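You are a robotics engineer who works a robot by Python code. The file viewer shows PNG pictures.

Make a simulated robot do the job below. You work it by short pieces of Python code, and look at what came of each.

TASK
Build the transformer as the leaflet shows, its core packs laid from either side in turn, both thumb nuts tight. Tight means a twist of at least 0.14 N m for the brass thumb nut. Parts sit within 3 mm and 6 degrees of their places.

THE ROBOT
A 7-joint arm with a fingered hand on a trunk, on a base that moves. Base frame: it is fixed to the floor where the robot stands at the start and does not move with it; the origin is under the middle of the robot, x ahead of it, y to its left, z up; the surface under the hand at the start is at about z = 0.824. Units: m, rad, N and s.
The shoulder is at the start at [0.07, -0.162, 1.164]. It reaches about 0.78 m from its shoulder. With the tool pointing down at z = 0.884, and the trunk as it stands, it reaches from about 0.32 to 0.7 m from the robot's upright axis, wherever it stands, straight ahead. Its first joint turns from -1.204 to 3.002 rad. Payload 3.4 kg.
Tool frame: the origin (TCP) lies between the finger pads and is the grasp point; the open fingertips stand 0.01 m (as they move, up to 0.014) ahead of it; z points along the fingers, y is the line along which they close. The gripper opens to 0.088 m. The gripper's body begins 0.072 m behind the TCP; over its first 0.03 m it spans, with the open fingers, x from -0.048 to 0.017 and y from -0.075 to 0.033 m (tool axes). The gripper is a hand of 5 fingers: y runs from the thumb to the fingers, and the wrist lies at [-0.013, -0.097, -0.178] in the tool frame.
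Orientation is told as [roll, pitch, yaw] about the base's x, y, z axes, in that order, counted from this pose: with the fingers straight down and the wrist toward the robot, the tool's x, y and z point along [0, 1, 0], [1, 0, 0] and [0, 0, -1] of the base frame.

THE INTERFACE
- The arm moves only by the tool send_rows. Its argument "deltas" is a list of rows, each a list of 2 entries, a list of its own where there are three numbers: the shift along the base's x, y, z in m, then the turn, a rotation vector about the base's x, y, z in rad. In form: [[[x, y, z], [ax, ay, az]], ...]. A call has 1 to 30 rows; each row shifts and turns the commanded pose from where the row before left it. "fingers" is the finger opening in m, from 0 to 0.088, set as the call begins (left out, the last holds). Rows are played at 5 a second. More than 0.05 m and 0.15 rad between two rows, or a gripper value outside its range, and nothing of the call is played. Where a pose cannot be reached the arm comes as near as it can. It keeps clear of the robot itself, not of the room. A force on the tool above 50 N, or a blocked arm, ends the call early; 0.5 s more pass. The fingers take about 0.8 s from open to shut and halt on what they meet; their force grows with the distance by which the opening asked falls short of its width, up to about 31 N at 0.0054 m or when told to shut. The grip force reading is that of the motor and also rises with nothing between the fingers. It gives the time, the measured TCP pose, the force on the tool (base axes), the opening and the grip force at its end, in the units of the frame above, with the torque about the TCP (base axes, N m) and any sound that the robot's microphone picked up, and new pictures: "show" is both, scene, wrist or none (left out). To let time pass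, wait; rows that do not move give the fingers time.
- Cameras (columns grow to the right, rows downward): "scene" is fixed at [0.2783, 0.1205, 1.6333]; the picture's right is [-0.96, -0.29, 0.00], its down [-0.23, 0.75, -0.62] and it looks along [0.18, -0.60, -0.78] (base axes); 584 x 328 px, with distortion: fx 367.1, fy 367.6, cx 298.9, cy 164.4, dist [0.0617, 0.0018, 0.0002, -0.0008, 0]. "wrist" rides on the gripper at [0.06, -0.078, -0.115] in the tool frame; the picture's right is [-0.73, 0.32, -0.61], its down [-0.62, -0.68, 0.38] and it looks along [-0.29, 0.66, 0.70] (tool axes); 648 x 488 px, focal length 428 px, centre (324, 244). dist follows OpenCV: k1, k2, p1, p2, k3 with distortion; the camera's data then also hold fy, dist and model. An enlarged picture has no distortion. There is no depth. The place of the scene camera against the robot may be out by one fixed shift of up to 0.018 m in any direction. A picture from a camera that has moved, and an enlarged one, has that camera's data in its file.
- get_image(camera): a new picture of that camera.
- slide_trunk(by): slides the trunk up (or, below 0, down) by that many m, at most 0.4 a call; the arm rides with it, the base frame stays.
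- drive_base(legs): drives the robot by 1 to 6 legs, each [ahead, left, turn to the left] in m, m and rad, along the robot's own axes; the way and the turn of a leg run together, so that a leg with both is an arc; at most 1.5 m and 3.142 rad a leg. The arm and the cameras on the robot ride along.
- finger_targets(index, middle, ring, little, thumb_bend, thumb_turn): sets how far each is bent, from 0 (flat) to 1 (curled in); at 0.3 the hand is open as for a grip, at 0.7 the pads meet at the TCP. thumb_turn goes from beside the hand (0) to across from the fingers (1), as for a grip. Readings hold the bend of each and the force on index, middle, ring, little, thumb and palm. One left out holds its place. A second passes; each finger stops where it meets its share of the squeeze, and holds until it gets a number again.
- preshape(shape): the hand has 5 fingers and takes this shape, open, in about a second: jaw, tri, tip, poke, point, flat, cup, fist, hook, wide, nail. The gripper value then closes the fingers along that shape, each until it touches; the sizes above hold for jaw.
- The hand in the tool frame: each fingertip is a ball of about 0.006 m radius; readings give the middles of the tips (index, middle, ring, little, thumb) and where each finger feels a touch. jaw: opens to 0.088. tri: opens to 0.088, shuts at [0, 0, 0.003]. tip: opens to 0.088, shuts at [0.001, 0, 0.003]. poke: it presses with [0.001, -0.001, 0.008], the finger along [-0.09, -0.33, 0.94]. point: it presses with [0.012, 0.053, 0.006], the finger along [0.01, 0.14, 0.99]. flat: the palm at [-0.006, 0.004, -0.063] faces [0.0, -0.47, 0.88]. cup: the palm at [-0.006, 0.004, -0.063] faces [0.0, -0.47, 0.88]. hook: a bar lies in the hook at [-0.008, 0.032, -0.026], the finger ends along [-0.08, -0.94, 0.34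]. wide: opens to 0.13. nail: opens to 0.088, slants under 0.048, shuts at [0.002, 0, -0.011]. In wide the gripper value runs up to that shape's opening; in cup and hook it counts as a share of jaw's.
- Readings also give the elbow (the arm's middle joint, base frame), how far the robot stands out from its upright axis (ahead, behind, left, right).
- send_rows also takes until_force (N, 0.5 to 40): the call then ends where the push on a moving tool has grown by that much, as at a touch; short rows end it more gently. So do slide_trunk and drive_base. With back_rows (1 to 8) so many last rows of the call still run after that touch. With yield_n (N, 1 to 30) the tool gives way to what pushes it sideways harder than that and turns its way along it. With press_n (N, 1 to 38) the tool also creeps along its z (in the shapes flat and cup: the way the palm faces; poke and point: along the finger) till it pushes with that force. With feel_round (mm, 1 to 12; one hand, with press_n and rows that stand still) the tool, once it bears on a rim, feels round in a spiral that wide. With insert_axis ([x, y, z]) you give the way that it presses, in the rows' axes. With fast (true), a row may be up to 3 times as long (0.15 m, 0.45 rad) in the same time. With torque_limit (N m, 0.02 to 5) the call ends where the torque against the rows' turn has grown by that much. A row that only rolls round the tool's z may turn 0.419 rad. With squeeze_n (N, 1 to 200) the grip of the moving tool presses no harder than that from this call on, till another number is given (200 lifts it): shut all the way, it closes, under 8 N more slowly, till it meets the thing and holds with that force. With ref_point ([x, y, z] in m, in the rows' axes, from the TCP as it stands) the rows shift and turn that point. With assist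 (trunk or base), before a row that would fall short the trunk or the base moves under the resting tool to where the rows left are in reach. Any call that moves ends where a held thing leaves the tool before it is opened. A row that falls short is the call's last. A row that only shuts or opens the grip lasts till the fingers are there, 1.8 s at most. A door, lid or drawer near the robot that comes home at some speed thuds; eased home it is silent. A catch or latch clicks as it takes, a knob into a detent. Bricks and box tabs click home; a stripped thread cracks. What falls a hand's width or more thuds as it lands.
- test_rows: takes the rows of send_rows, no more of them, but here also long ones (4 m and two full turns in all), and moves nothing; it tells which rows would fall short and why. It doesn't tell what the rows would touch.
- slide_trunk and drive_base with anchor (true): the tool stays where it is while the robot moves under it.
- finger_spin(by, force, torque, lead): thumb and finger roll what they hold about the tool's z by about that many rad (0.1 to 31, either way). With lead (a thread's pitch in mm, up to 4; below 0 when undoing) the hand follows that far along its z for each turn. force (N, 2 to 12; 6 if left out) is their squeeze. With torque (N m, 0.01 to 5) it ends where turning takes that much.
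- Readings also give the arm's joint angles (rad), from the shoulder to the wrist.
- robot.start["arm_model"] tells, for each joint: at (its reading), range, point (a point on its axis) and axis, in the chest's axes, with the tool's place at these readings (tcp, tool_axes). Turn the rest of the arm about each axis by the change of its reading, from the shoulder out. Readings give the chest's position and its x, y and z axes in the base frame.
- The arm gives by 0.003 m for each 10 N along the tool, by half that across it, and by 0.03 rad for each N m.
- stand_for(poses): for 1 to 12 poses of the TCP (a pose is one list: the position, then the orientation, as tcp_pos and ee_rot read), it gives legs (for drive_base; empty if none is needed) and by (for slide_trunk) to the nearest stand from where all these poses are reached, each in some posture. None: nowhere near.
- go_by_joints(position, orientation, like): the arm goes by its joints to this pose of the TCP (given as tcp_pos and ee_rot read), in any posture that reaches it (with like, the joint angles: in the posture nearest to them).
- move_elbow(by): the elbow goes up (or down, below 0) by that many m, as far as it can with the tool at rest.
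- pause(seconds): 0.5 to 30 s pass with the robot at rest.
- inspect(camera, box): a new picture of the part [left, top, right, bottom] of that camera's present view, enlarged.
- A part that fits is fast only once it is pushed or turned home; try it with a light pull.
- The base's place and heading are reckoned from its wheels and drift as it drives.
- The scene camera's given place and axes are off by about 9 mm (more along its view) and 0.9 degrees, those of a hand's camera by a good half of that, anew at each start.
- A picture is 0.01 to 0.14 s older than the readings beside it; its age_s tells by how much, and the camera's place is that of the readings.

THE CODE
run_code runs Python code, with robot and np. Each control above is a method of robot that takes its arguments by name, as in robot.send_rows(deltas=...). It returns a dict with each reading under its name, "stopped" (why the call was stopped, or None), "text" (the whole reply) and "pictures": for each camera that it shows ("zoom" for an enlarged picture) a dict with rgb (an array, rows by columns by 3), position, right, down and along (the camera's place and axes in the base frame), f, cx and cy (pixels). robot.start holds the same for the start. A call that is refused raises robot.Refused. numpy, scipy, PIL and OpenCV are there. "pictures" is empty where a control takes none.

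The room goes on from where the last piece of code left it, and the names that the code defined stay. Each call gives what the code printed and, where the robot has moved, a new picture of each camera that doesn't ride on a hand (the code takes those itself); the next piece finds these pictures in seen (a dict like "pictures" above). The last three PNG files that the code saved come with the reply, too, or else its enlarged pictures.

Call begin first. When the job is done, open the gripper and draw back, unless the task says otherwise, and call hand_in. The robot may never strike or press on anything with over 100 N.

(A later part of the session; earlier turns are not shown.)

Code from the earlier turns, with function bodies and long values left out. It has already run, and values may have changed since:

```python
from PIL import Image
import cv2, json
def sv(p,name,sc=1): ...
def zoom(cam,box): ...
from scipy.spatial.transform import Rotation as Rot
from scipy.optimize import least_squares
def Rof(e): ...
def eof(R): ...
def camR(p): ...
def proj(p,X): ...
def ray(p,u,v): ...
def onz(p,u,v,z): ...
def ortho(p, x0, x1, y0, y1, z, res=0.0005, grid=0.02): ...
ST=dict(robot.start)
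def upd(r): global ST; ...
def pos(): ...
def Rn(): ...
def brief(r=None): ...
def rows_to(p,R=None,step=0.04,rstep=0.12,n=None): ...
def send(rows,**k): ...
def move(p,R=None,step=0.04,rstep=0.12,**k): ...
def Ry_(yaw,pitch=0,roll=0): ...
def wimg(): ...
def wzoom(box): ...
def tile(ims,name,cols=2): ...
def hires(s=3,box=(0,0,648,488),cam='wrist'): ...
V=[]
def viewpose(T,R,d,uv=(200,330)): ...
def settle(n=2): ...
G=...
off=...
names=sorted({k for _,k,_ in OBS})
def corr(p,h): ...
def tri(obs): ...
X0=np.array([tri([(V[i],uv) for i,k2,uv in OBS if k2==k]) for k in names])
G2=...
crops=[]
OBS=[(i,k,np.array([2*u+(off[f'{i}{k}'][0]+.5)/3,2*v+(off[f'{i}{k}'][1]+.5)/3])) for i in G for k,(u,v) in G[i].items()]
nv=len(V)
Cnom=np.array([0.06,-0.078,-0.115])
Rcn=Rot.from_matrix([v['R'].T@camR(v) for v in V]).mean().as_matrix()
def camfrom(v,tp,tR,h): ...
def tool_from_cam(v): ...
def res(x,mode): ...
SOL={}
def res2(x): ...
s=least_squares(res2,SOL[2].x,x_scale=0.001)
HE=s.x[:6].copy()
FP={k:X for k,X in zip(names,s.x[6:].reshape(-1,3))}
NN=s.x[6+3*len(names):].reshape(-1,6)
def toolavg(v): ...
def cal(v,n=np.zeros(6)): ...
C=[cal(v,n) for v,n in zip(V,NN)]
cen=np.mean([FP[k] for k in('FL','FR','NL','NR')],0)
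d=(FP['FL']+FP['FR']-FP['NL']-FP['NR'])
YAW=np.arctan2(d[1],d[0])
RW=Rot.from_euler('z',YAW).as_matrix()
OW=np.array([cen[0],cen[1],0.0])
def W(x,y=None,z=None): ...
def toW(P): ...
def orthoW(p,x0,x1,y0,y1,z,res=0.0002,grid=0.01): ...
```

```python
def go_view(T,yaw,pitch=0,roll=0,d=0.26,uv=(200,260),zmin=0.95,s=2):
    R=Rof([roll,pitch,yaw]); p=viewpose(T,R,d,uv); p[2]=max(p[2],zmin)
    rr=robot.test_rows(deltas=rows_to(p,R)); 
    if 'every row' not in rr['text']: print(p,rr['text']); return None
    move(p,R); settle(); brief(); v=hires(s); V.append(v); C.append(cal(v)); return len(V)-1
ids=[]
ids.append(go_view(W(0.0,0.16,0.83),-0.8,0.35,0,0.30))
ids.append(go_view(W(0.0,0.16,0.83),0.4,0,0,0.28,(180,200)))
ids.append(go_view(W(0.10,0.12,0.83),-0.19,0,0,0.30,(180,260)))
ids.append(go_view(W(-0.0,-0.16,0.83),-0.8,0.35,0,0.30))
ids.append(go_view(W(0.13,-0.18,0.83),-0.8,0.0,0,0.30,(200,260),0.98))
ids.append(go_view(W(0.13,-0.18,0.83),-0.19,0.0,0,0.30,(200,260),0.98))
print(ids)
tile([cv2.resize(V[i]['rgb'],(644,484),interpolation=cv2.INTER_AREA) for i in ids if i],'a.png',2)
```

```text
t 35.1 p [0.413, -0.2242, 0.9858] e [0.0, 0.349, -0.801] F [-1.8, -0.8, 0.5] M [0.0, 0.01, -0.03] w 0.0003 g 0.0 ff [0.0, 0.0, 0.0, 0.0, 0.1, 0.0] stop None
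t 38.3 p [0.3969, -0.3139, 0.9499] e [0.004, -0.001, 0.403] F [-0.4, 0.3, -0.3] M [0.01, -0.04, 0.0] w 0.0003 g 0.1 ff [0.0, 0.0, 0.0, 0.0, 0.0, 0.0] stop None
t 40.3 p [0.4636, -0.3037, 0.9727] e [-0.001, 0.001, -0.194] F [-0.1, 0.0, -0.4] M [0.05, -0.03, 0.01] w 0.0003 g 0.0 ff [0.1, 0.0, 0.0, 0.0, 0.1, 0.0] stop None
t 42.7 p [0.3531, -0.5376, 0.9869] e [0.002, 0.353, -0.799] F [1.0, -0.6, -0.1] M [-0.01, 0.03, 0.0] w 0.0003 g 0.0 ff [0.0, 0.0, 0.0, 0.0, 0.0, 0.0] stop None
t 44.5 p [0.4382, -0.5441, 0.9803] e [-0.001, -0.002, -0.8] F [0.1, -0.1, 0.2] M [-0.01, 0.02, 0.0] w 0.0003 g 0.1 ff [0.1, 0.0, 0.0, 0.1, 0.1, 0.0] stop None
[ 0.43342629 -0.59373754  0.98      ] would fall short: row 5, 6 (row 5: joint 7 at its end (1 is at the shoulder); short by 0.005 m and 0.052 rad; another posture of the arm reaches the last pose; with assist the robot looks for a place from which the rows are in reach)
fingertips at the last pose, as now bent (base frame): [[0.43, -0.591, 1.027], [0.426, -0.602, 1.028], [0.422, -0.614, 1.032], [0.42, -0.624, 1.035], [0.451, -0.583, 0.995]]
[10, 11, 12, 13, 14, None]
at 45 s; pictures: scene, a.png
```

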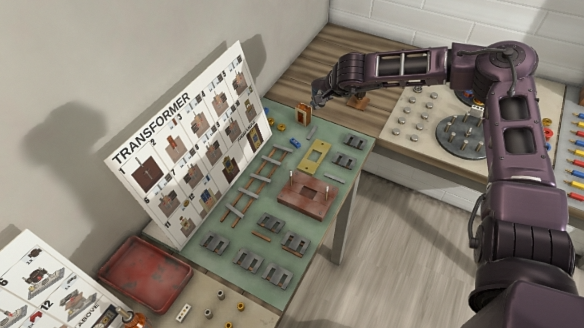

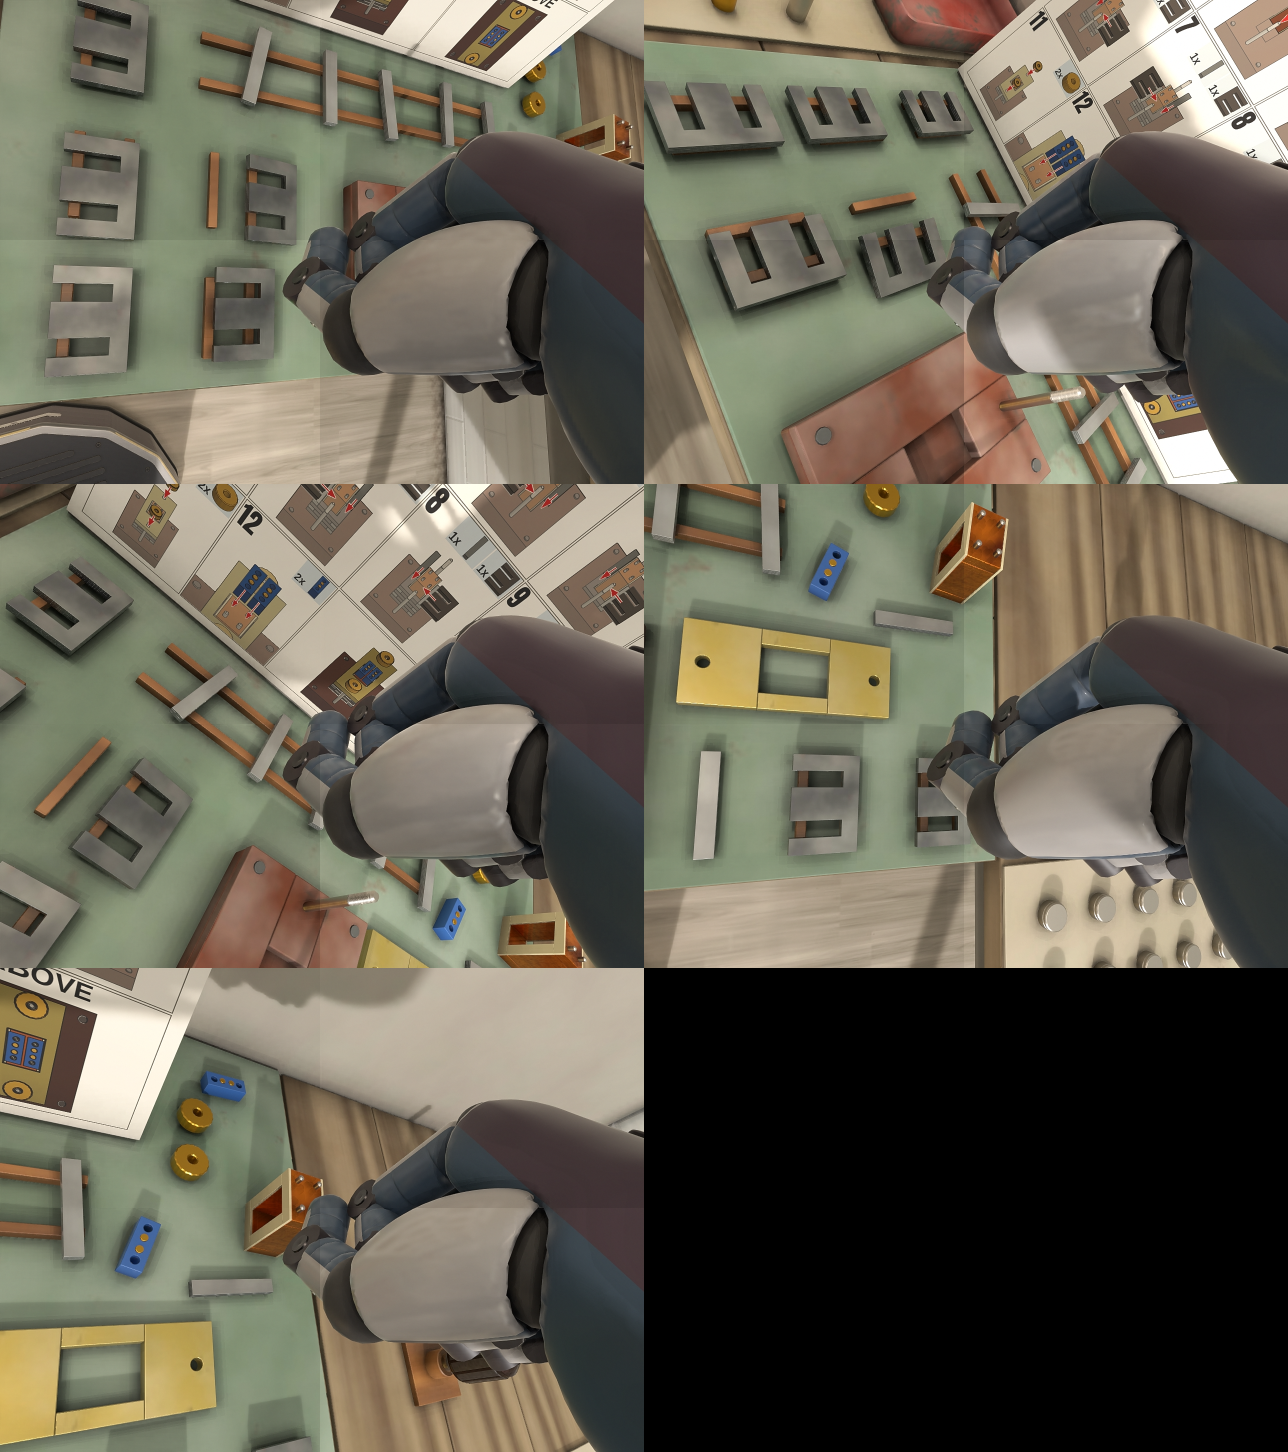

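```python
Image.fromarray(orthoW(C[10],-0.09,0.21,-0.02,0.28,0.838,0.00025,0.02)).save('a.png')
Image.fromarray(orthoW(C[13],-0.09,0.16,-0.28,-0.04,0.832,0.00022,0.02)).save('b.png')
Image.fromarray(orthoW(C[14],0.02,0.28,-0.28,-0.06,0.832,0.00022,0.02)).save('c.png')
```

```text
at 45 s; pictures: a.png, b.png, c.png
```

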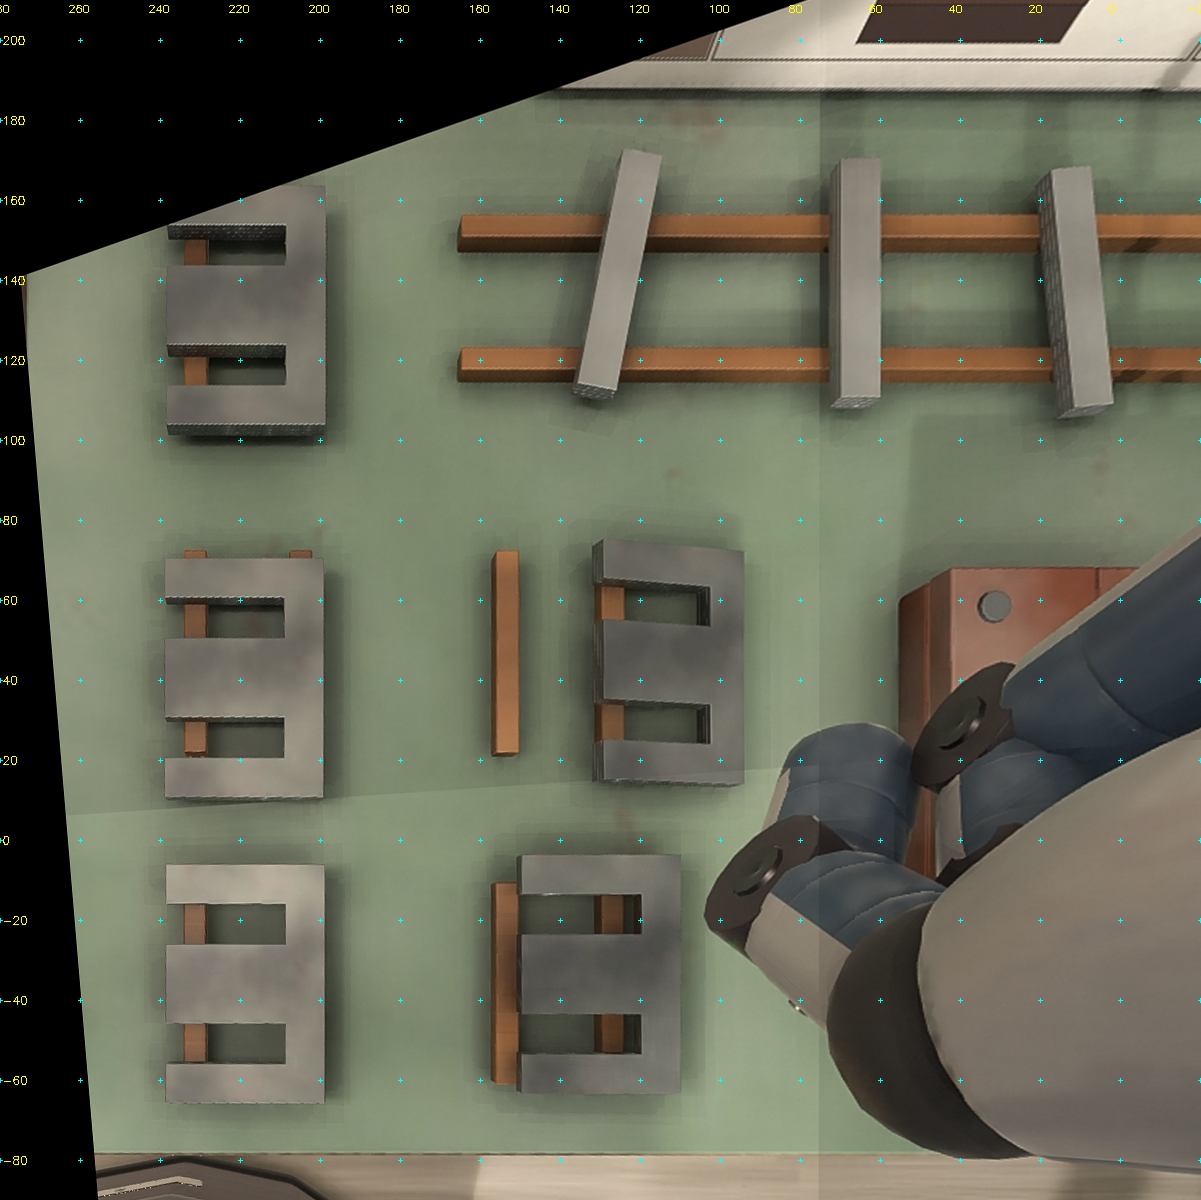

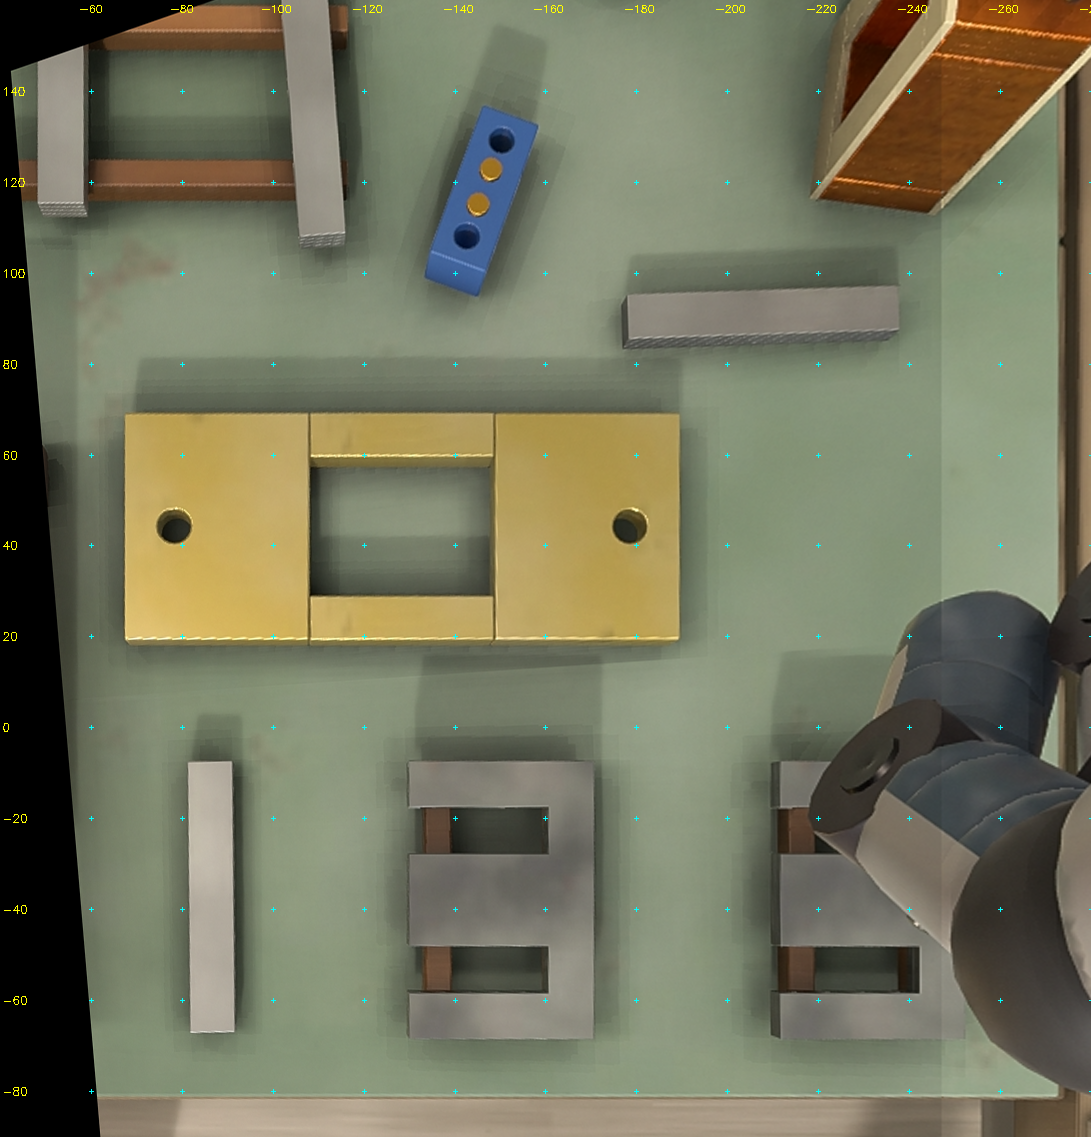

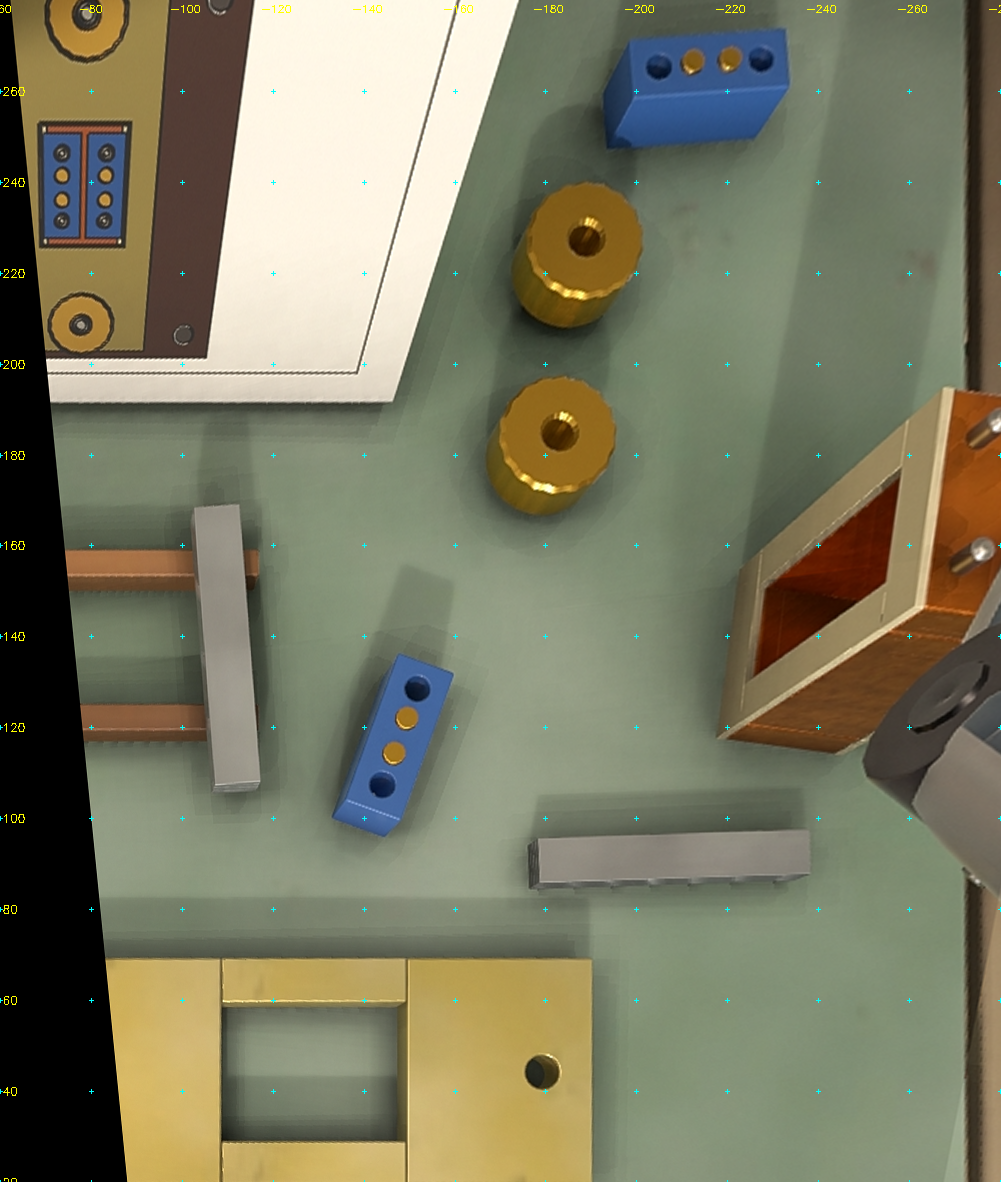

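```python
from scipy.ndimage import map_coordinates
def prism_edges(poly,z0,z1):
    E=[]; n=len(poly)
    for i in range(n):
        a=poly[i]; b=poly[(i+1)%n]
        E+= [((*a,z1),(*b,z1)),((*a,z0),(*b,z0)),((*a,z0),(*a,z1))]
    return E
def rect(x0,x1,y0,y1): return [(x0,y0),(x1,y0),(x1,y1),(x0,y1)]
# object frames: origin at the top face; E: legs point to +y, origin at the middle of its outline
def mE(t=0.006):
    poly=np.array([(-30,-20),(30,-20),(30,20),(20,20),(20,-10),(10,-10),(10,20),(-10,20),(-10,-10),(-20,-10),(-20,20),(-30,20)])*1e-3
    B=[(-.03,.03,-.02,-.01,-t,0),(-.03,-.02,-.02,.02,-t,0),(.02,.03,-.02,.02,-t,0),(-.01,.01,-.02,.02,-t,0)]
    return np.array(prism_edges(poly,-t,0)),np.array(B)
def mBox(a,b,t): return np.array(prism_edges(rect(-a/2,a/2,-b/2,b/2),-t,0)),np.array([(-a/2,a/2,-b/2,b/2,-t,0)])
def mI(t=0.006): return mBox(.06,.01,t)
def mBob(a=.038,b=.028,h=.062,wa=.022,w0=.009,w1=.053):
    # origin at the bottom
    E=prism_edges(rect(-a/2,a/2,-b/2,b/2),0,h)
    for y in(-b/2,b/2):
        P=[(-wa/2,y,w0),(wa/2,y,w0),(wa/2,y,w1),(-wa/2,y,w1)]; E+=[(P[i],P[(i+1)%4]) for i in range(4)]
    return np.array(E),np.array([(-a/2,a/2,-b/2,b/2,0,h)])
def mBase():
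    E=prism_edges(rect(-.0638,.0638,-.0498,.0498),-.001,0)[0::3]+prism_edges(rect(-.0198,.0198,-.0147,.0147),-.001,0)[0::3]
    return np.array(E),np.zeros((0,6))
def hidden(P,c,B,eps=0.0002):
    h=np.zeros(len(P),bool); D=c-P; D=np.where(np.abs(D)<1e-9,1e-9,D)
    for b in B:
        lo=b[0::2]+eps; hi=b[1::2]-eps
        t0=(lo-P)/D; t1=(hi-P)/D; tn=np.minimum(t0,t1).max(1); tf=np.maximum(t0,t1).min(1)
        h|=(tn<tf)&(tf>0)&(tn<1)
    return h
def samp(E,ds=0.002,ns=None):
    L=np.linalg.norm(E[:,1]-E[:,0],axis=1); ns=ns if ns is not None else np.maximum(2,(L/ds).astype(int))
    idx=np.repeat(np.arange(len(E)),ns); tt=np.concatenate([(np.arange(n)+0.5)/n*0.9+0.05 for n in ns]); return idx,tt
def pts(E,idx,tt): return E[idx,0]+(E[idx,1]-E[idx,0])*tt[:,None]
def T6(x): return np.array(x[:3]),Rot.from_euler('xyz',x[3:6]).as_matrix()
def camW(p):
    q=dict(p); q['position']=toW(p['position'])
    for k in('right','down','along'): q[k]=np.array(p[k])@RW
    return q
def smooth(p):
    if 'sm' not in p: p['sm']=cv2.GaussianBlur(np.asarray(p['rgb']).astype(np.float32),(0,0),0.9)
    return p['sm']
def search(p,uv,nrm,rng,thr=2.0):
    im=smooth(p); s=np.arange(-rng-1,rng+1.01,0.5); tg=np.stack([-nrm[:,1],nrm[:,0]],1); prof=0
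    for o in(-2,0,2):
        Q=(uv[:,None,:]+s[None,:,None]*nrm[:,None,:]+o*tg[:,None,:]-0.5).astype(np.float32)
        prof=prof+cv2.remap(im,Q[...,0],Q[...,1],cv2.INTER_LINEAR,borderMode=cv2.BORDER_REPLICATE)/3
    g=np.linalg.norm(prof[:,2:]-prof[:,:-2],axis=2); ss=s[1:-1]
    lm=np.zeros_like(g,bool); lm[:,1:-1]=(g[:,1:-1]>=g[:,:-2])&(g[:,1:-1]>=g[:,2:])
    sc=np.sqrt(g)*lm*np.exp(-0.5*(ss/(0.7*rng))**2); j=np.clip(sc.argmax(1),1,g.shape[1]-2); i=np.arange(len(uv))
    a,b,c=g[i,j-1],g[i,j],g[i,j+1]; d=np.clip(0.5*(a-c)/np.minimum(a-2*b+c,-1e-6),-1,1)
    H,Wd=im.shape[:2]; ok=(b>thr)&(sc[i,j]>0)&(uv[:,0]>3)&(uv[:,1]>3)&(uv[:,0]<Wd-3)&(uv[:,1]<H-3)
    return ss[j]+0.5*d,ok,b
def fit(scene,x0,sig,rngs=(2.0,1.2,0.7,0.45,0.45),occ=None,verbose=False):
    # scene(x) -> list of (cam in W, edges, boxes, t, R); rngs in mm
    x0=np.array(x0,float); sig=np.array(sig,float); free=sig>0; x=x0.copy()
    for rg in rngs:
        M=[]
        for p,E,B,t,R in scene(x):
            idx,tt=samp(E); P=pts(E,idx,tt); c=(p['position']-t)@R
            vis=~hidden(P,c,B); Pw=P@R.T+t
            for (B2,t2,R2) in (occ or []): vis&=~hidden((Pw-t2)@R2,(p['position']-t2)@R2,B2)
            uv=proj(p,Pw); d=proj(p,(P+(E[idx,1]-E[idx,0])*0.01)@R.T+t)-uv; d/=np.linalg.norm(d,axis=1)[:,None]+1e-12; n=np.stack([-d[:,1],d[:,0]],1)
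            pxmm=p['f']/np.linalg.norm(Pw.mean(0)-p['position'])/1000
            s,ok,g=search(p,uv,n,max(2,np.ceil(rg*pxmm))); ok&=vis&((Pw-p['position'])@p['along']>0.02)
            if 'mask' in p:
                m=p['mask']; ok&=~m[np.clip(uv[:,1].astype(int),0,m.shape[0]-1),np.clip(uv[:,0].astype(int),0,m.shape[1]-1)]
            M.append((idx[ok],tt[ok],(uv+s[:,None]*n)[ok],n[ok],pxmm,np.minimum(1,np.sqrt(g[ok]/12)),vis.sum()))
        sc=max(0.1,rg/4)
        def ed(xx):
            return [((proj(p,pts(E,m[0],m[1])@R.T+t)-m[2])*m[3]).sum(1)/m[4] if len(m[0]) else np.zeros(0) for (p,E,B,t,R),m in zip(scene(xx),M)]
        w=np.concatenate([m[5] for m in M])
        def f(y):
            xx=x.copy(); xx[free]=y; e=np.concatenate(ed(xx))/sc
            return np.r_[0.5*w*np.sign(e)*np.sqrt(np.log1p(e**2)),(y-x0[free])/sig[free]]
        so=least_squares(f,x[free],x_scale=sig[free],max_nfev=30); x[free]=so.x
    e=ed(x); q=[(int((np.abs(a)<0.2).sum()),int(m[6])) for a,m in zip(e,M)]
    return x,q
def draw(p,items,pad=40,size=600,col=(0,255,0)):
    allp=np.concatenate([proj(p,E.reshape(-1,3)@R.T+t) for E,B,t,R in items]); lo=allp.min(0)-pad; hi=allp.max(0)+pad; k=size/max(hi-lo)
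    im=cv2.warpAffine(np.asarray(p['rgb']).astype(np.uint8),np.array([[k,0,(0.5-lo[0])*k-0.5],[0,k,(0.5-lo[1])*k-0.5]]),(int((hi-lo)[0]*k),int((hi-lo)[1]*k)),flags=cv2.INTER_CUBIC)
    for E,B,t,R in items:
        idx,tt=samp(E,0.0015); P=pts(E,idx,tt); vis=~hidden(P,(p['position']-t)@R,B)
        for E2,B2,t2,R2 in items:
            if E2 is not E: vis&=~hidden((P@R.T+t-t2)@R2,(p['position']-t2)@R2,B2)
        for u in (proj(p,P[vis]@R.T+t)-lo)*k if vis.any() else []: cv2.circle(im,(int(u[0]*16-8),int(u[1]*16-8)),14,col,-1,cv2.LINE_AA,4)
    return im
def dcam(p,n):
    q=dict(p); q['position']=p['position']+n[:3]; return q
CW=[camW(c) for c in C]
for c in CW: smooth(c)
# E at the near left corner, three views, small shifts allowed per view
def multi(model,npar,cams):
    def sc(x):
        E,B=model(*x[6:6+npar]); t,R=T6(x); return [(dcam(c,x[6+npar+3*i:9+npar+3*i]),E,B,t,R) for i,c in enumerate(cams)]
    return sc
def fitobj(model,par,psig,pose,possig,cams,csig=0.0007,show=None,**k):
    sc=multi(model,len(par),cams); x,q=fit(sc,np.r_[pose,par,np.zeros(3*len(cams))],np.r_[possig,psig,np.full(3*len(cams),csig)],**k)
    print(np.round(x[:3]*1000,2),np.round(x[3:6],3),np.round(x[6:6+len(par)]*1000,2),q)
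    ims=[draw(p,[(E,B,t,R)],size=420) for p,E,B,t,R in sc(x)]
    return x,ims
x,i1=fitobj(mE,[0.006],[0.002],[-0.036,0.219,0.838,0,0,0],[.003]*3+[0,0,.05],[CW[10],CW[11],CW[3]])
x,i2=fitobj(mBob,[.038,.028,.062,.022,.009,.053],[.003]*6,[0.135,-0.235,0.825,0,0,-0.13],[.003]*3+[0,0,.1],[CW[13],CW[4],CW[6]],rngs=(3,2,1.2,.7,.45))
tile(i1+i2,'a.png',3)
```

```text
[-36.23 219.52 837.62] [ 0.     0.    -0.001] [5.78] [(153, 231), (225, 246), (186, 243)]
[ 137.18 -236.36  825.97] [ 0.     0.    -0.133] [38.05 26.79 60.98 20.98 10.5  52.56] [(201, 248), (200, 248), (157, 248)]
at 45 s; pictures: a.png
```

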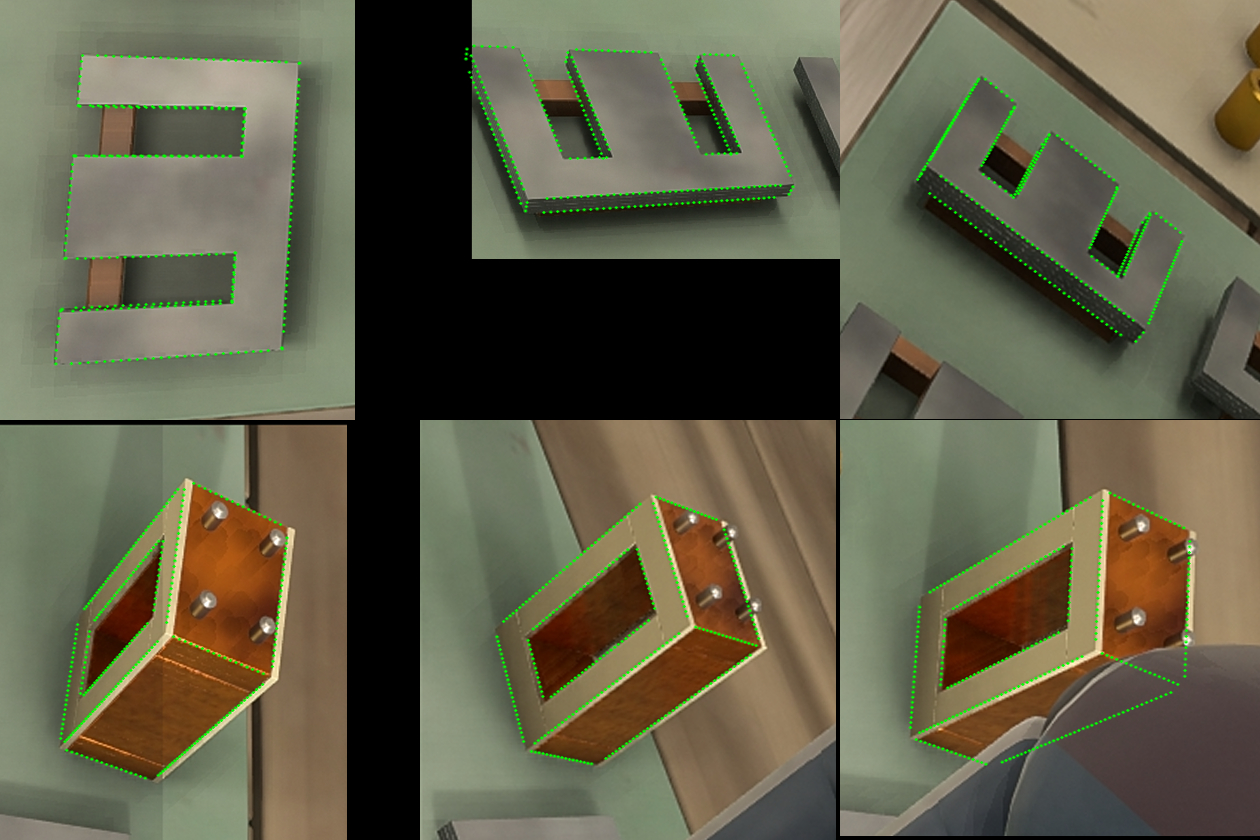

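```python
def look(Pw,half=0.045,s=None):
    # one enlarged wrist picture round the W point Pw
    tp,tR=pos(),Rn(); c=camfrom({'f':427.7,'cx':324,'cy':244},tp,tR,HE); P=W(Pw); u,v=proj(c,P)[0]
    h=max(40.7,427.7*half/((P-c['position'])@c['along'])); h=min(h,243); w=h*648/488
    u=np.clip(u,w,648-w); v=np.clip(v,h,488-h)
    p=wzoom([u-w,v-h,u+w,v+h]); return camW(cal(p))
BL=[]
for yaw,pitch,roll,d,uv in [(-0.9,0,0,0.2,(200,240)),(-1.3,0,-0.3,0.2,(220,160)),(-0.6,0.3,0,0.2,(200,240))]:
    R=Rof([roll,pitch,yaw]); p=viewpose(W(0.137,-0.236,0.86),R,d,uv); p[2]=max(p[2],0.935); print(toW(p))
    rr=robot.test_rows(deltas=rows_to(p,R)); 
    if 'every row' not in rr['text']: print(p,rr['text']); continue
    move(p,R); settle(); brief(); BL.append(look([0.137,-0.236,0.86],0.042))
tile(BL,'a.png',2)
```

```text
[ 0.08407711 -0.24992551  0.935     ]
t 46.7 p [0.4543, -0.6403, 0.9334] e [0.001, -0.003, -0.898] F [1.1, -0.3, 0.0] M [-0.03, -0.01, 0.0] w 0.0003 g 0.0 ff [0.0, 0.0, 0.0, 0.0, 0.1, 0.0] stop None
[ 0.06731666 -0.2063518   0.935     ]
t 48.6 p [0.449, -0.5929, 0.9359] e [-0.3, 0.001, -1.303] F [0.0, -0.1, 1.3] M [-0.03, 0.0, -0.02] w 0.0003 g 0.1 ff [0.0, 0.0, 0.1, 0.0, 0.0, 0.0] stop None
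[ 0.10548516 -0.27146213  0.935     ]
[ 0.47310965 -0.66435709  0.935     ] would fall short: row 5, 6, 7 (row 5: joint 1 at its end (1 is at the shoulder); short by 0.012 m and 0.105 rad; no clear posture reaches the last pose from here; it does with the base 0.071 m ahead and -0.071 to the left; it does with the tool turned by [-0.297, -0.436, 0.0] rad about the base axes; with assist the robot looks for a place from which the rows are in reach)
fingertips at the last pose, as now bent (base frame): [[0.485, -0.668, 0.982], [0.477, -0.677, 0.984], [0.469, -0.687, 0.988], [0.464, -0.696, 0.991], [0.499, -0.663, 0.946]]
at 49 s; pictures: scene, a.png
```

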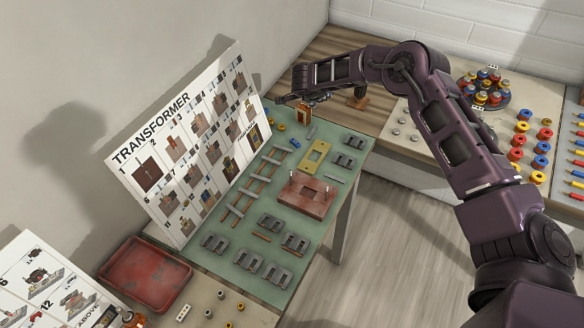

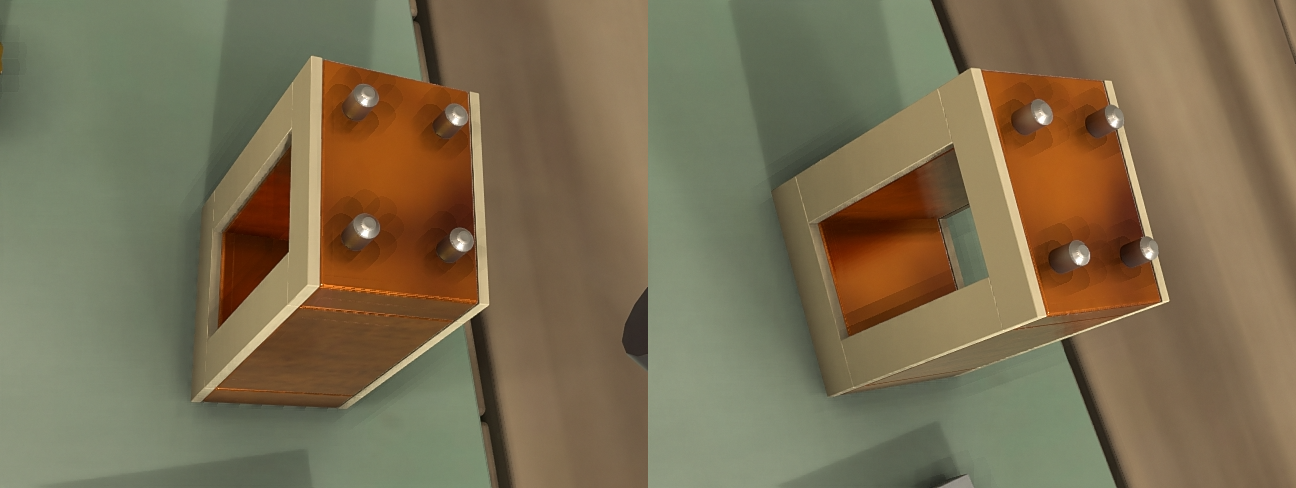

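```python
def mBob(a=.038,b=.028,h=.062,wa=.022,w0=.009,w1=.053,fl=.0018):
    E=[]
    for s in(-1,1):
        y=s*b/2
        P=[(-a/2,y,0),(a/2,y,0),(a/2,y,h),(-a/2,y,h)]; E+=[(P[i],P[(i+1)%4]) for i in range(4)]
        P=[(-wa/2,y,w0),(wa/2,y,w0),(wa/2,y,w1),(-wa/2,y,w1)]; E+=[(P[i],P[(i+1)%4]) for i in range(4)]
        y=s*(b/2-fl)
        P=[(-a/2,y,0),(a/2,y,0),(a/2,y,h),(-a/2,y,h)]; E+=[(P[i],P[(i+1)%4]) for i in range(1,4)]
    for x in(-a/2,a/2):
        for z in(0,h): E.append(((x,-b/2,z),(x,b/2,z)))
    return np.array(E),np.array([(-a/2,a/2,-b/2,b/2,0,h)])
pa={'A':(312,56),'B':(306,286),'C':(489,305),'D':(479,93),'Bb':(192,402),'wtf':(291,131),'wtn':(289,254),'wbn':(209,337),'p1':(367,94),'p2':(457,114),'p3':(367,224),'p4':(462,238)}
pb={'A':(972,69),'B':(1037,318),'C':(1169,301),'D':(1112,81),'Bb':(833,397),'wtf':(954,142),'wtn':(990,279),'wbn':(842,340),'p1':(1040,111),'p2':(1113,117),'p3':(1078,253),'p4':(1148,248)}
for k in pa: print(k,np.round(tri([(BL[0],pa[k]),(BL[1],(pb[k][0]-648,pb[k][1]))])*1000,1))
for b in BL: smooth(b)
xb,ims=fitobj(mBob,[.038,.028,.062,.021,.0095,.0525,.0018],[.0003,.002,.002,.002,.002,.002,.0005],[0.137,-0.237,0.8255,0,0,-0.133],[.002]*3+[0,0,.1],[BL[0],BL[1],CW[13],CW[4]],csig=0.001,rngs=(2,1.2,.7,.45,.3))
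print(np.round(xb[13:]*1000,1))
sc=multi(mBob,7,[BL[0],BL[1],CW[13],CW[4]])
tile([draw(p,[(E,B,t,R)],size=650,pad=15) for p,E,B,t,R in sc(xb)[:2]],'a.png',2)
```

```text
A [ 159.5 -227.6  885.1]
B [ 121.2 -222.2  884.9]
C [ 117.4 -250.8  884.9]
D [ 155.7 -255.9  885.3]
Bb [ 120.9 -222.3  824.5]
wtf [ 150.9 -226.5  876.2]
wtn [ 129.4 -223.5  876.4]
wbn [ 130.1 -223.6  832.7]
p1 [ 151.  -233.6  889.5]
p2 [ 148.6 -248.3  889.8]
p3 [ 128.7 -230.2  890. ]
p4 [ 126.7 -245.2  890. ]
[ 137.6  -237.82  825.38] [ 0.     0.    -0.135] [38.2  28.66 61.07 21.09 10.41 52.64  1.83] [(337, 349), (330, 349), (307, 349), (212, 349)]
[-0.4  0.9  0.2 -0.4 -0.5 -0.3  0.6 -0.2  0.3  0.1 -0.1 -0.1]
at 49 s; pictures: a.png
```

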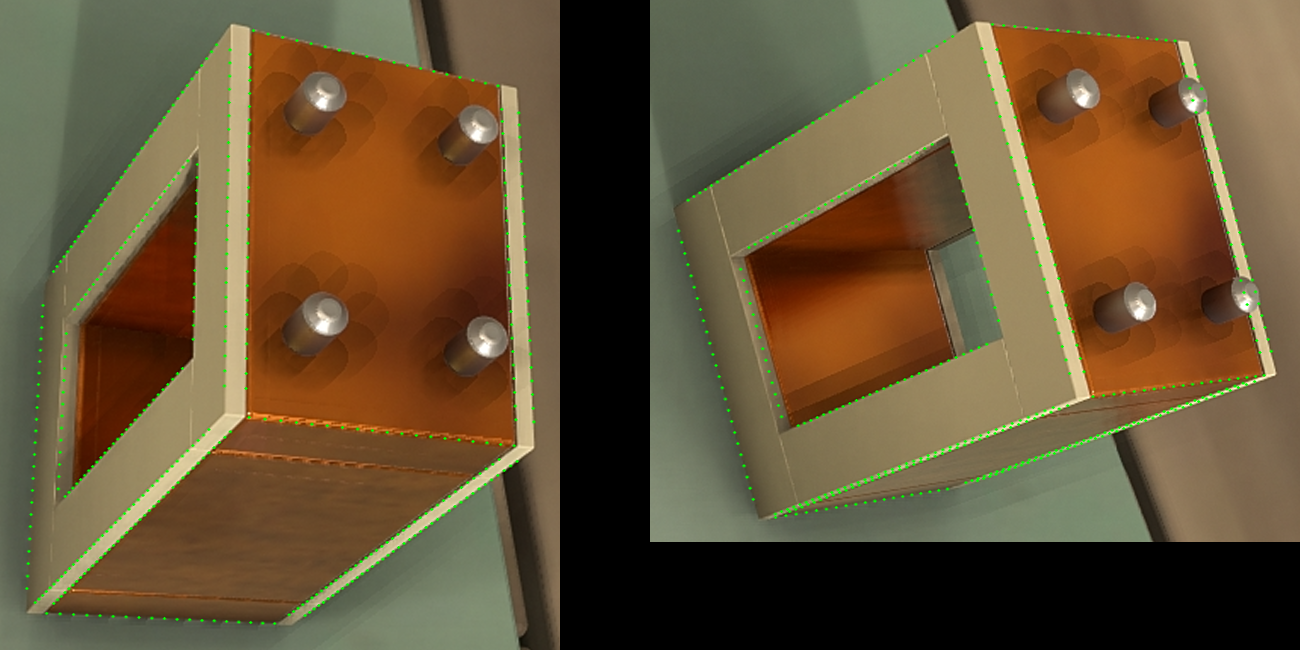

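```python
BOB=[.0382,.0285,.061,.0212,.0085,.0525,.0018]
def RY(y=0.0,pitch=0,roll=0): return RW@Rof([roll,pitch,y])   # orientation told in the work frame
def pW(): return toW(pos())
def yW(): return eof(RW.T@Rn())
def test(p,R):
    return robot.test_rows(deltas=rows_to(p,R,step=1,rstep=1.5))['text'].split('\nfingertips')[0]
move(W(0.06,-0.15,1.0),RY(-0.5)); brief(); print(ST['joint angles'],ST['elbow'],ST['trunk travel left (down, up)'])
print(test(W(0.1376,-0.2378,0.872),RY(-0.135)))
for y in (-3.14,-2.6,-1.57,0,1.57,2.2): print(y,test(W(0,0,0.87),RY(y)))
AM=robot.start['arm_model']
def fk(q):
    T=np.eye(4); pts_=[]
    for i in range(7):
        a=np.array(AM['axis'][i]); a/=np.linalg.norm(a); p=np.array(AM['point'][i]); R=Rot.from_rotvec(a*(q[i]-AM['at'][i])).as_matrix()
        pts_.append(T[:3,:3]@p+T[:3,3])
        M=np.eye(4); M[:3,:3]=R; M[:3,3]=p-R@p; T=T@M
    return T[:3,:3]@np.array(AM['tcp'])+T[:3,3],T[:3,:3]@np.array(AM['tool_axes']).T,pts_
RG=np.array(AM['range'])
def ik(p,R,q0,chest=None,wm=0.02):
    ch=np.array(ST['chest position']) if chest is None else np.array(chest)
    mid=RG.mean(1); hw=(RG[:,1]-RG[:,0])/2
    def f(q):
        a,b,_=fk(q); return np.r_[(a+ch-p)*30,Rot.from_matrix(b@R.T).as_rotvec()*10,wm*5*((q-mid)/hw)**5]
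    s=least_squares(f,np.clip(q0,RG[:,0]+1e-3,RG[:,1]-1e-3),bounds=(RG[:,0],RG[:,1]),max_nfev=60)
    return s.x,np.linalg.norm(s.fun[:6]),np.minimum(s.x-RG[:,0],RG[:,1]-s.x).min()
a,b,_=fk(ST['joint angles']); print(a+ST['chest position'],pos())
for dz in (-0.05,0.0,0.1,0.2):
    ch=np.array(ST['chest position'])+[0,0,dz]; out=[]
    for sg in(-1,1):
        q=np.array([0.5,1.9,-0.8,2.2,-2.0,0.7,-2.2])
        for y in np.array([0,0.5,1.0,1.57,2.1,2.6,3.14])*sg:
            q,e,m=ik(W(0,0,0.87),RY(y),q,ch); out.append((round(y,1),round(m,2) if e<0.05 else None))
    print(dz,[(float(a),b if b is None else float(b)) for a,b in out])
```

```text
t 50.4 p [0.451, -0.5373, 0.9999] e [-0.004, 0.003, -0.687] F [0.0, -0.6, -0.3] M [-0.03, -0.01, 0.03] w 0.0003 g 0.1 ff [0.0, 0.1, 0.0, 0.1, 0.0, 0.0] stop None
[-0.211, 1.894, -0.098, 1.604, -1.808, 0.813, -2.159] [0.1185, -0.4534, 1.2527] [-0.65, 0.29]
would fall short: row 1 (row 1: joint 1, 7 at its end (1 is at the shoulder); short by 0.062 m and 0.122 rad; the last pose is in reach with the trunk moved by -0.1 m; with assist the robot looks for a place from which the rows are in reach)
-3.14 would fall short: row 2 (row 2: joint 1, 2, 6 at its end (1 is at the shoulder); short by 0.035 m and 0.436 rad; another posture of the arm reaches the last pose; with assist the robot looks for a place from which the rows are in reach)
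-2.6 would fall short: row 2 (row 2: joint 1, 2 at its end (1 is at the shoulder); short by 0.007 m and 0.07 rad; another posture of the arm reaches the last pose; with assist the robot looks for a place from which the rows are in reach)
-1.57 every row is in reach
0 every row is in reach
1.57 would fall short: row 1, 2 (row 1: joint 7 at its end (1 is at the shoulder); short by 0.038 m and 0.401 rad; another posture of the arm reaches the last pose; with assist the robot looks for a place from which the rows are in reach)
2.2 would fall short: row 1, 2 (row 1: joint 7 at its end (1 is at the shoulder); short by 0.056 m and 0.75 rad; another posture of the arm reaches the last pose; with assist the robot looks for a place from which the rows are in reach)
[ 0.45077543 -0.53550633  1.00284996] [ 0.451  -0.5373  0.9999]
-0.05 [(-0.0, 0.41), (-0.5, 0.35), (-1.0, 0.29), (-1.6, 0.14), (-2.1, 0.06), (-2.6, 0.01), (-3.1, None), (0.0, 0.41), (0.5, 0.35), (1.0, 0.22), (1.6, 0.15), (2.1, 0.0), (2.6, None), (3.1, None)]
0.0 [(-0.0, 0.47), (-0.5, 0.22), (-1.0, 0.03), (-1.6, 0.0), (-2.1, None), (-2.6, None), (-3.1, None), (0.0, 0.47), (0.5, 0.51), (1.0, 0.29), (1.6, 0.09), (2.1, None), (2.6, None), (3.1, None)]
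0.1 [(-0.0, 0.28), (-0.5, 0.11), (-1.0, 0.14), (-1.6, 0.1), (-2.1, 0.08), (-2.6, 0.02), (-3.1, None), (0.0, 0.28), (0.5, 0.22), (1.0, None), (1.6, None), (2.1, None), (2.6, None), (3.1, None)]
0.2 [(-0.0, 0.17), (-0.5, None), (-1.0, 0.27), (-1.6, 0.2), (-2.1, 0.16), (-2.6, 0.03), (-3.1, None), (0.0, 0.17), (0.5, 0.5), (1.0, 0.15), (1.6, 0.0), (2.1, None), (2.6, None), (3.1, None)]
at 50 s; pictures: scene
```

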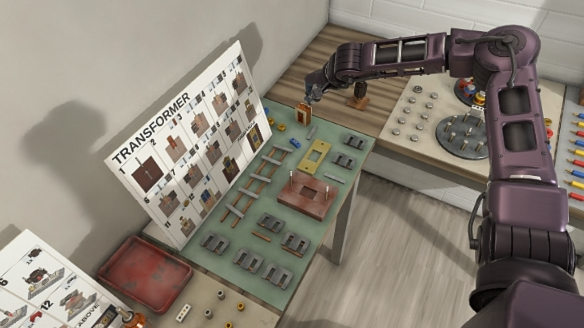

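```python
seeds=[np.array(s) for s in ([0.5,1.9,-0.8,2.2,-2.0,0.7,-2.2],[-0.4,2.2,-0.6,1.8,-2.3,-0.4,-2.0],[1.2,1.5,-1.3,2.0,-1.8,0.3,-2.0],[-0.6,2.2,0.2,2.0,-1.6,1.2,-0.8],[0.3,1.2,-0.6,1.6,-1.5,0.5,-1.5])]
def best(p,R,ch):
    o=[ik(p,R,s,ch) for s in seeds]; o=[a for a in o if a[1]<0.05]
    return max(o,key=lambda a:a[2]) if o else (None,9,-1)
keys={'b0':((0,0,.86),0),'b+':((0,0,.9),1.57),'b-':((0,0,.9),-1.57),'bob':((.138,-.238,.87),-.135),'nut':((.218,-.185,.83),-.5),'blk':((.25,-.21,.83),-1.57),'E1':((-.036,.21,.84),0),'E3':((.134,.21,.84),0),'E7':((-.038,-.24,.84),0),'I':((.14,-.11,.84),0)}
print(list(keys))
for sh in [(0,0),(0,-0.15),(-0.05,-0.25)]:
    for dz in (-0.2,-0.1,0):
        ch=np.array([sh[0],sh[1],1.163+dz]); print(sh,dz,[round(float(best(W(p),RY(y),ch)[2]),2) for p,y in keys.values()])
```

```text
['b0', 'b+', 'b-', 'bob', 'nut', 'blk', 'E1', 'E3', 'E7', 'I']
(0, 0) -0.2 [0.43, 0.0, 0.01, -1.0, -1.0, -1.0, 0.11, 0.32, 0.19, 0.04]
(0, 0) -0.1 [0.4, 0.08, 0.1, -1.0, -1.0, -1.0, 0.1, 0.38, 0.38, 0.15]
(0, 0) 0 [0.47, 0.17, 0.15, -1.0, -1.0, -1.0, 0.14, 0.48, 0.43, -1.0]
(0, -0.15) -0.2 [0.14, -1.0, -1.0, 0.28, 0.3, -1.0, 0.27, 0.31, 0.23, 0.43]
(0, -0.15) -0.1 [0.11, 0.02, -1.0, 0.42, 0.44, -1.0, 0.24, 0.32, 0.44, 0.49]
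(0, -0.15) 0 [0.21, 0.07, 0.0, 0.47, 0.64, -1.0, 0.16, 0.37, 0.48, 0.61]
(-0.05, -0.25) -0.2 [0.23, -1.0, -1.0, 0.38, 0.28, -1.0, 0.29, 0.28, 0.25, 0.33]
(-0.05, -0.25) -0.1 [0.22, -1.0, 0.0, 0.43, 0.38, -1.0, 0.26, 0.33, 0.25, 0.43]
(-0.05, -0.25) 0 [0.2, -1.0, 0.02, 0.61, 0.54, -1.0, 0.22, 0.36, 0.35, 0.54]
at 50 s; pictures: none, as the robot has not moved
```

```python
def best(p,R,ch):
    o=[ik(p,R,s,ch,0.005) for s in seeds]; o=[a for a in o if a[1]<0.03]
    return max(o,key=lambda a:a[2]) if o else (None,9,-1)
keys['blk']=((.25,-.21,.83),-1.2); keys['blk0']=((.25,-.21,.83),0)
print(list(keys))
for sh in [(0,-0.05),(0,-0.1),(-0.05,-0.1),(-0.05,-0.15)]:
    for dz in (-0.05,0.0,0.07):
        ch=np.array([sh[0],sh[1],1.163+dz]); print(sh,dz,[round(float(best(W(p),RY(y),ch)[2]),2) for p,y in keys.values()])
a=zoom('scene',[300,60,584,328]); sv(a,'a.png',1.8)
```

```text
['b0', 'b+', 'b-', 'bob', 'nut', 'blk', 'E1', 'E3', 'E7', 'I', 'blk0']
(0, -0.05) -0.05 [0.3, 0.1, 0.07, 0.0, 0.2, -1.0, 0.14, 0.38, 0.5, 0.27, -1.0]
(0, -0.05) 0.0 [0.35, 0.13, 0.08, -1.0, -1.0, -1.0, 0.12, 0.43, 0.67, 0.29, -1.0]
(0, -0.05) 0.07 [0.2, 0.01, 0.01, -1.0, -1.0, -1.0, 0.07, 0.37, 0.24, 0.23, -1.0]
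(0, -0.1) -0.05 [0.21, 0.07, 0.0, 0.17, 0.62, -1.0, 0.17, 0.35, 0.59, 0.54, -1.0]
(0, -0.1) 0.0 [0.27, 0.1, 0.0, 0.12, 0.67, -1.0, 0.14, 0.39, 0.66, 0.61, -1.0]
(0, -0.1) 0.07 [0.09, 0.03, 0.0, 0.01, -1.0, -1.0, 0.12, 0.39, 0.26, 0.7, -1.0]
(-0.05, -0.1) -0.05 [0.33, 0.05, -1.0, -1.0, -1.0, -1.0, 0.21, 0.42, 0.55, 0.41, -1.0]
(-0.05, -0.1) 0.0 [0.36, 0.06, 0.0, -1.0, -1.0, -1.0, 0.2, 0.48, 0.74, 0.43, -1.0]
(-0.05, -0.1) 0.07 [0.18, -1.0, 0.05, -1.0, -1.0, -1.0, 0.22, 0.54, 0.53, 0.37, -1.0]
(-0.05, -0.15) -0.05 [0.26, 0.01, 0.0, 0.3, 0.56, -1.0, 0.23, 0.4, 0.6, 0.64, -1.0]
(-0.05, -0.15) 0.0 [0.3, 0.03, 0.0, 0.32, 0.18, -1.0, 0.21, 0.45, 0.58, 0.69, -1.0]
(-0.05, -0.15) 0.07 [0.13, -1.0, 0.04, 0.25, -1.0, -1.0, 0.19, 0.56, 0.46, 0.72, -1.0]
at 50 s; pictures: a.png
```

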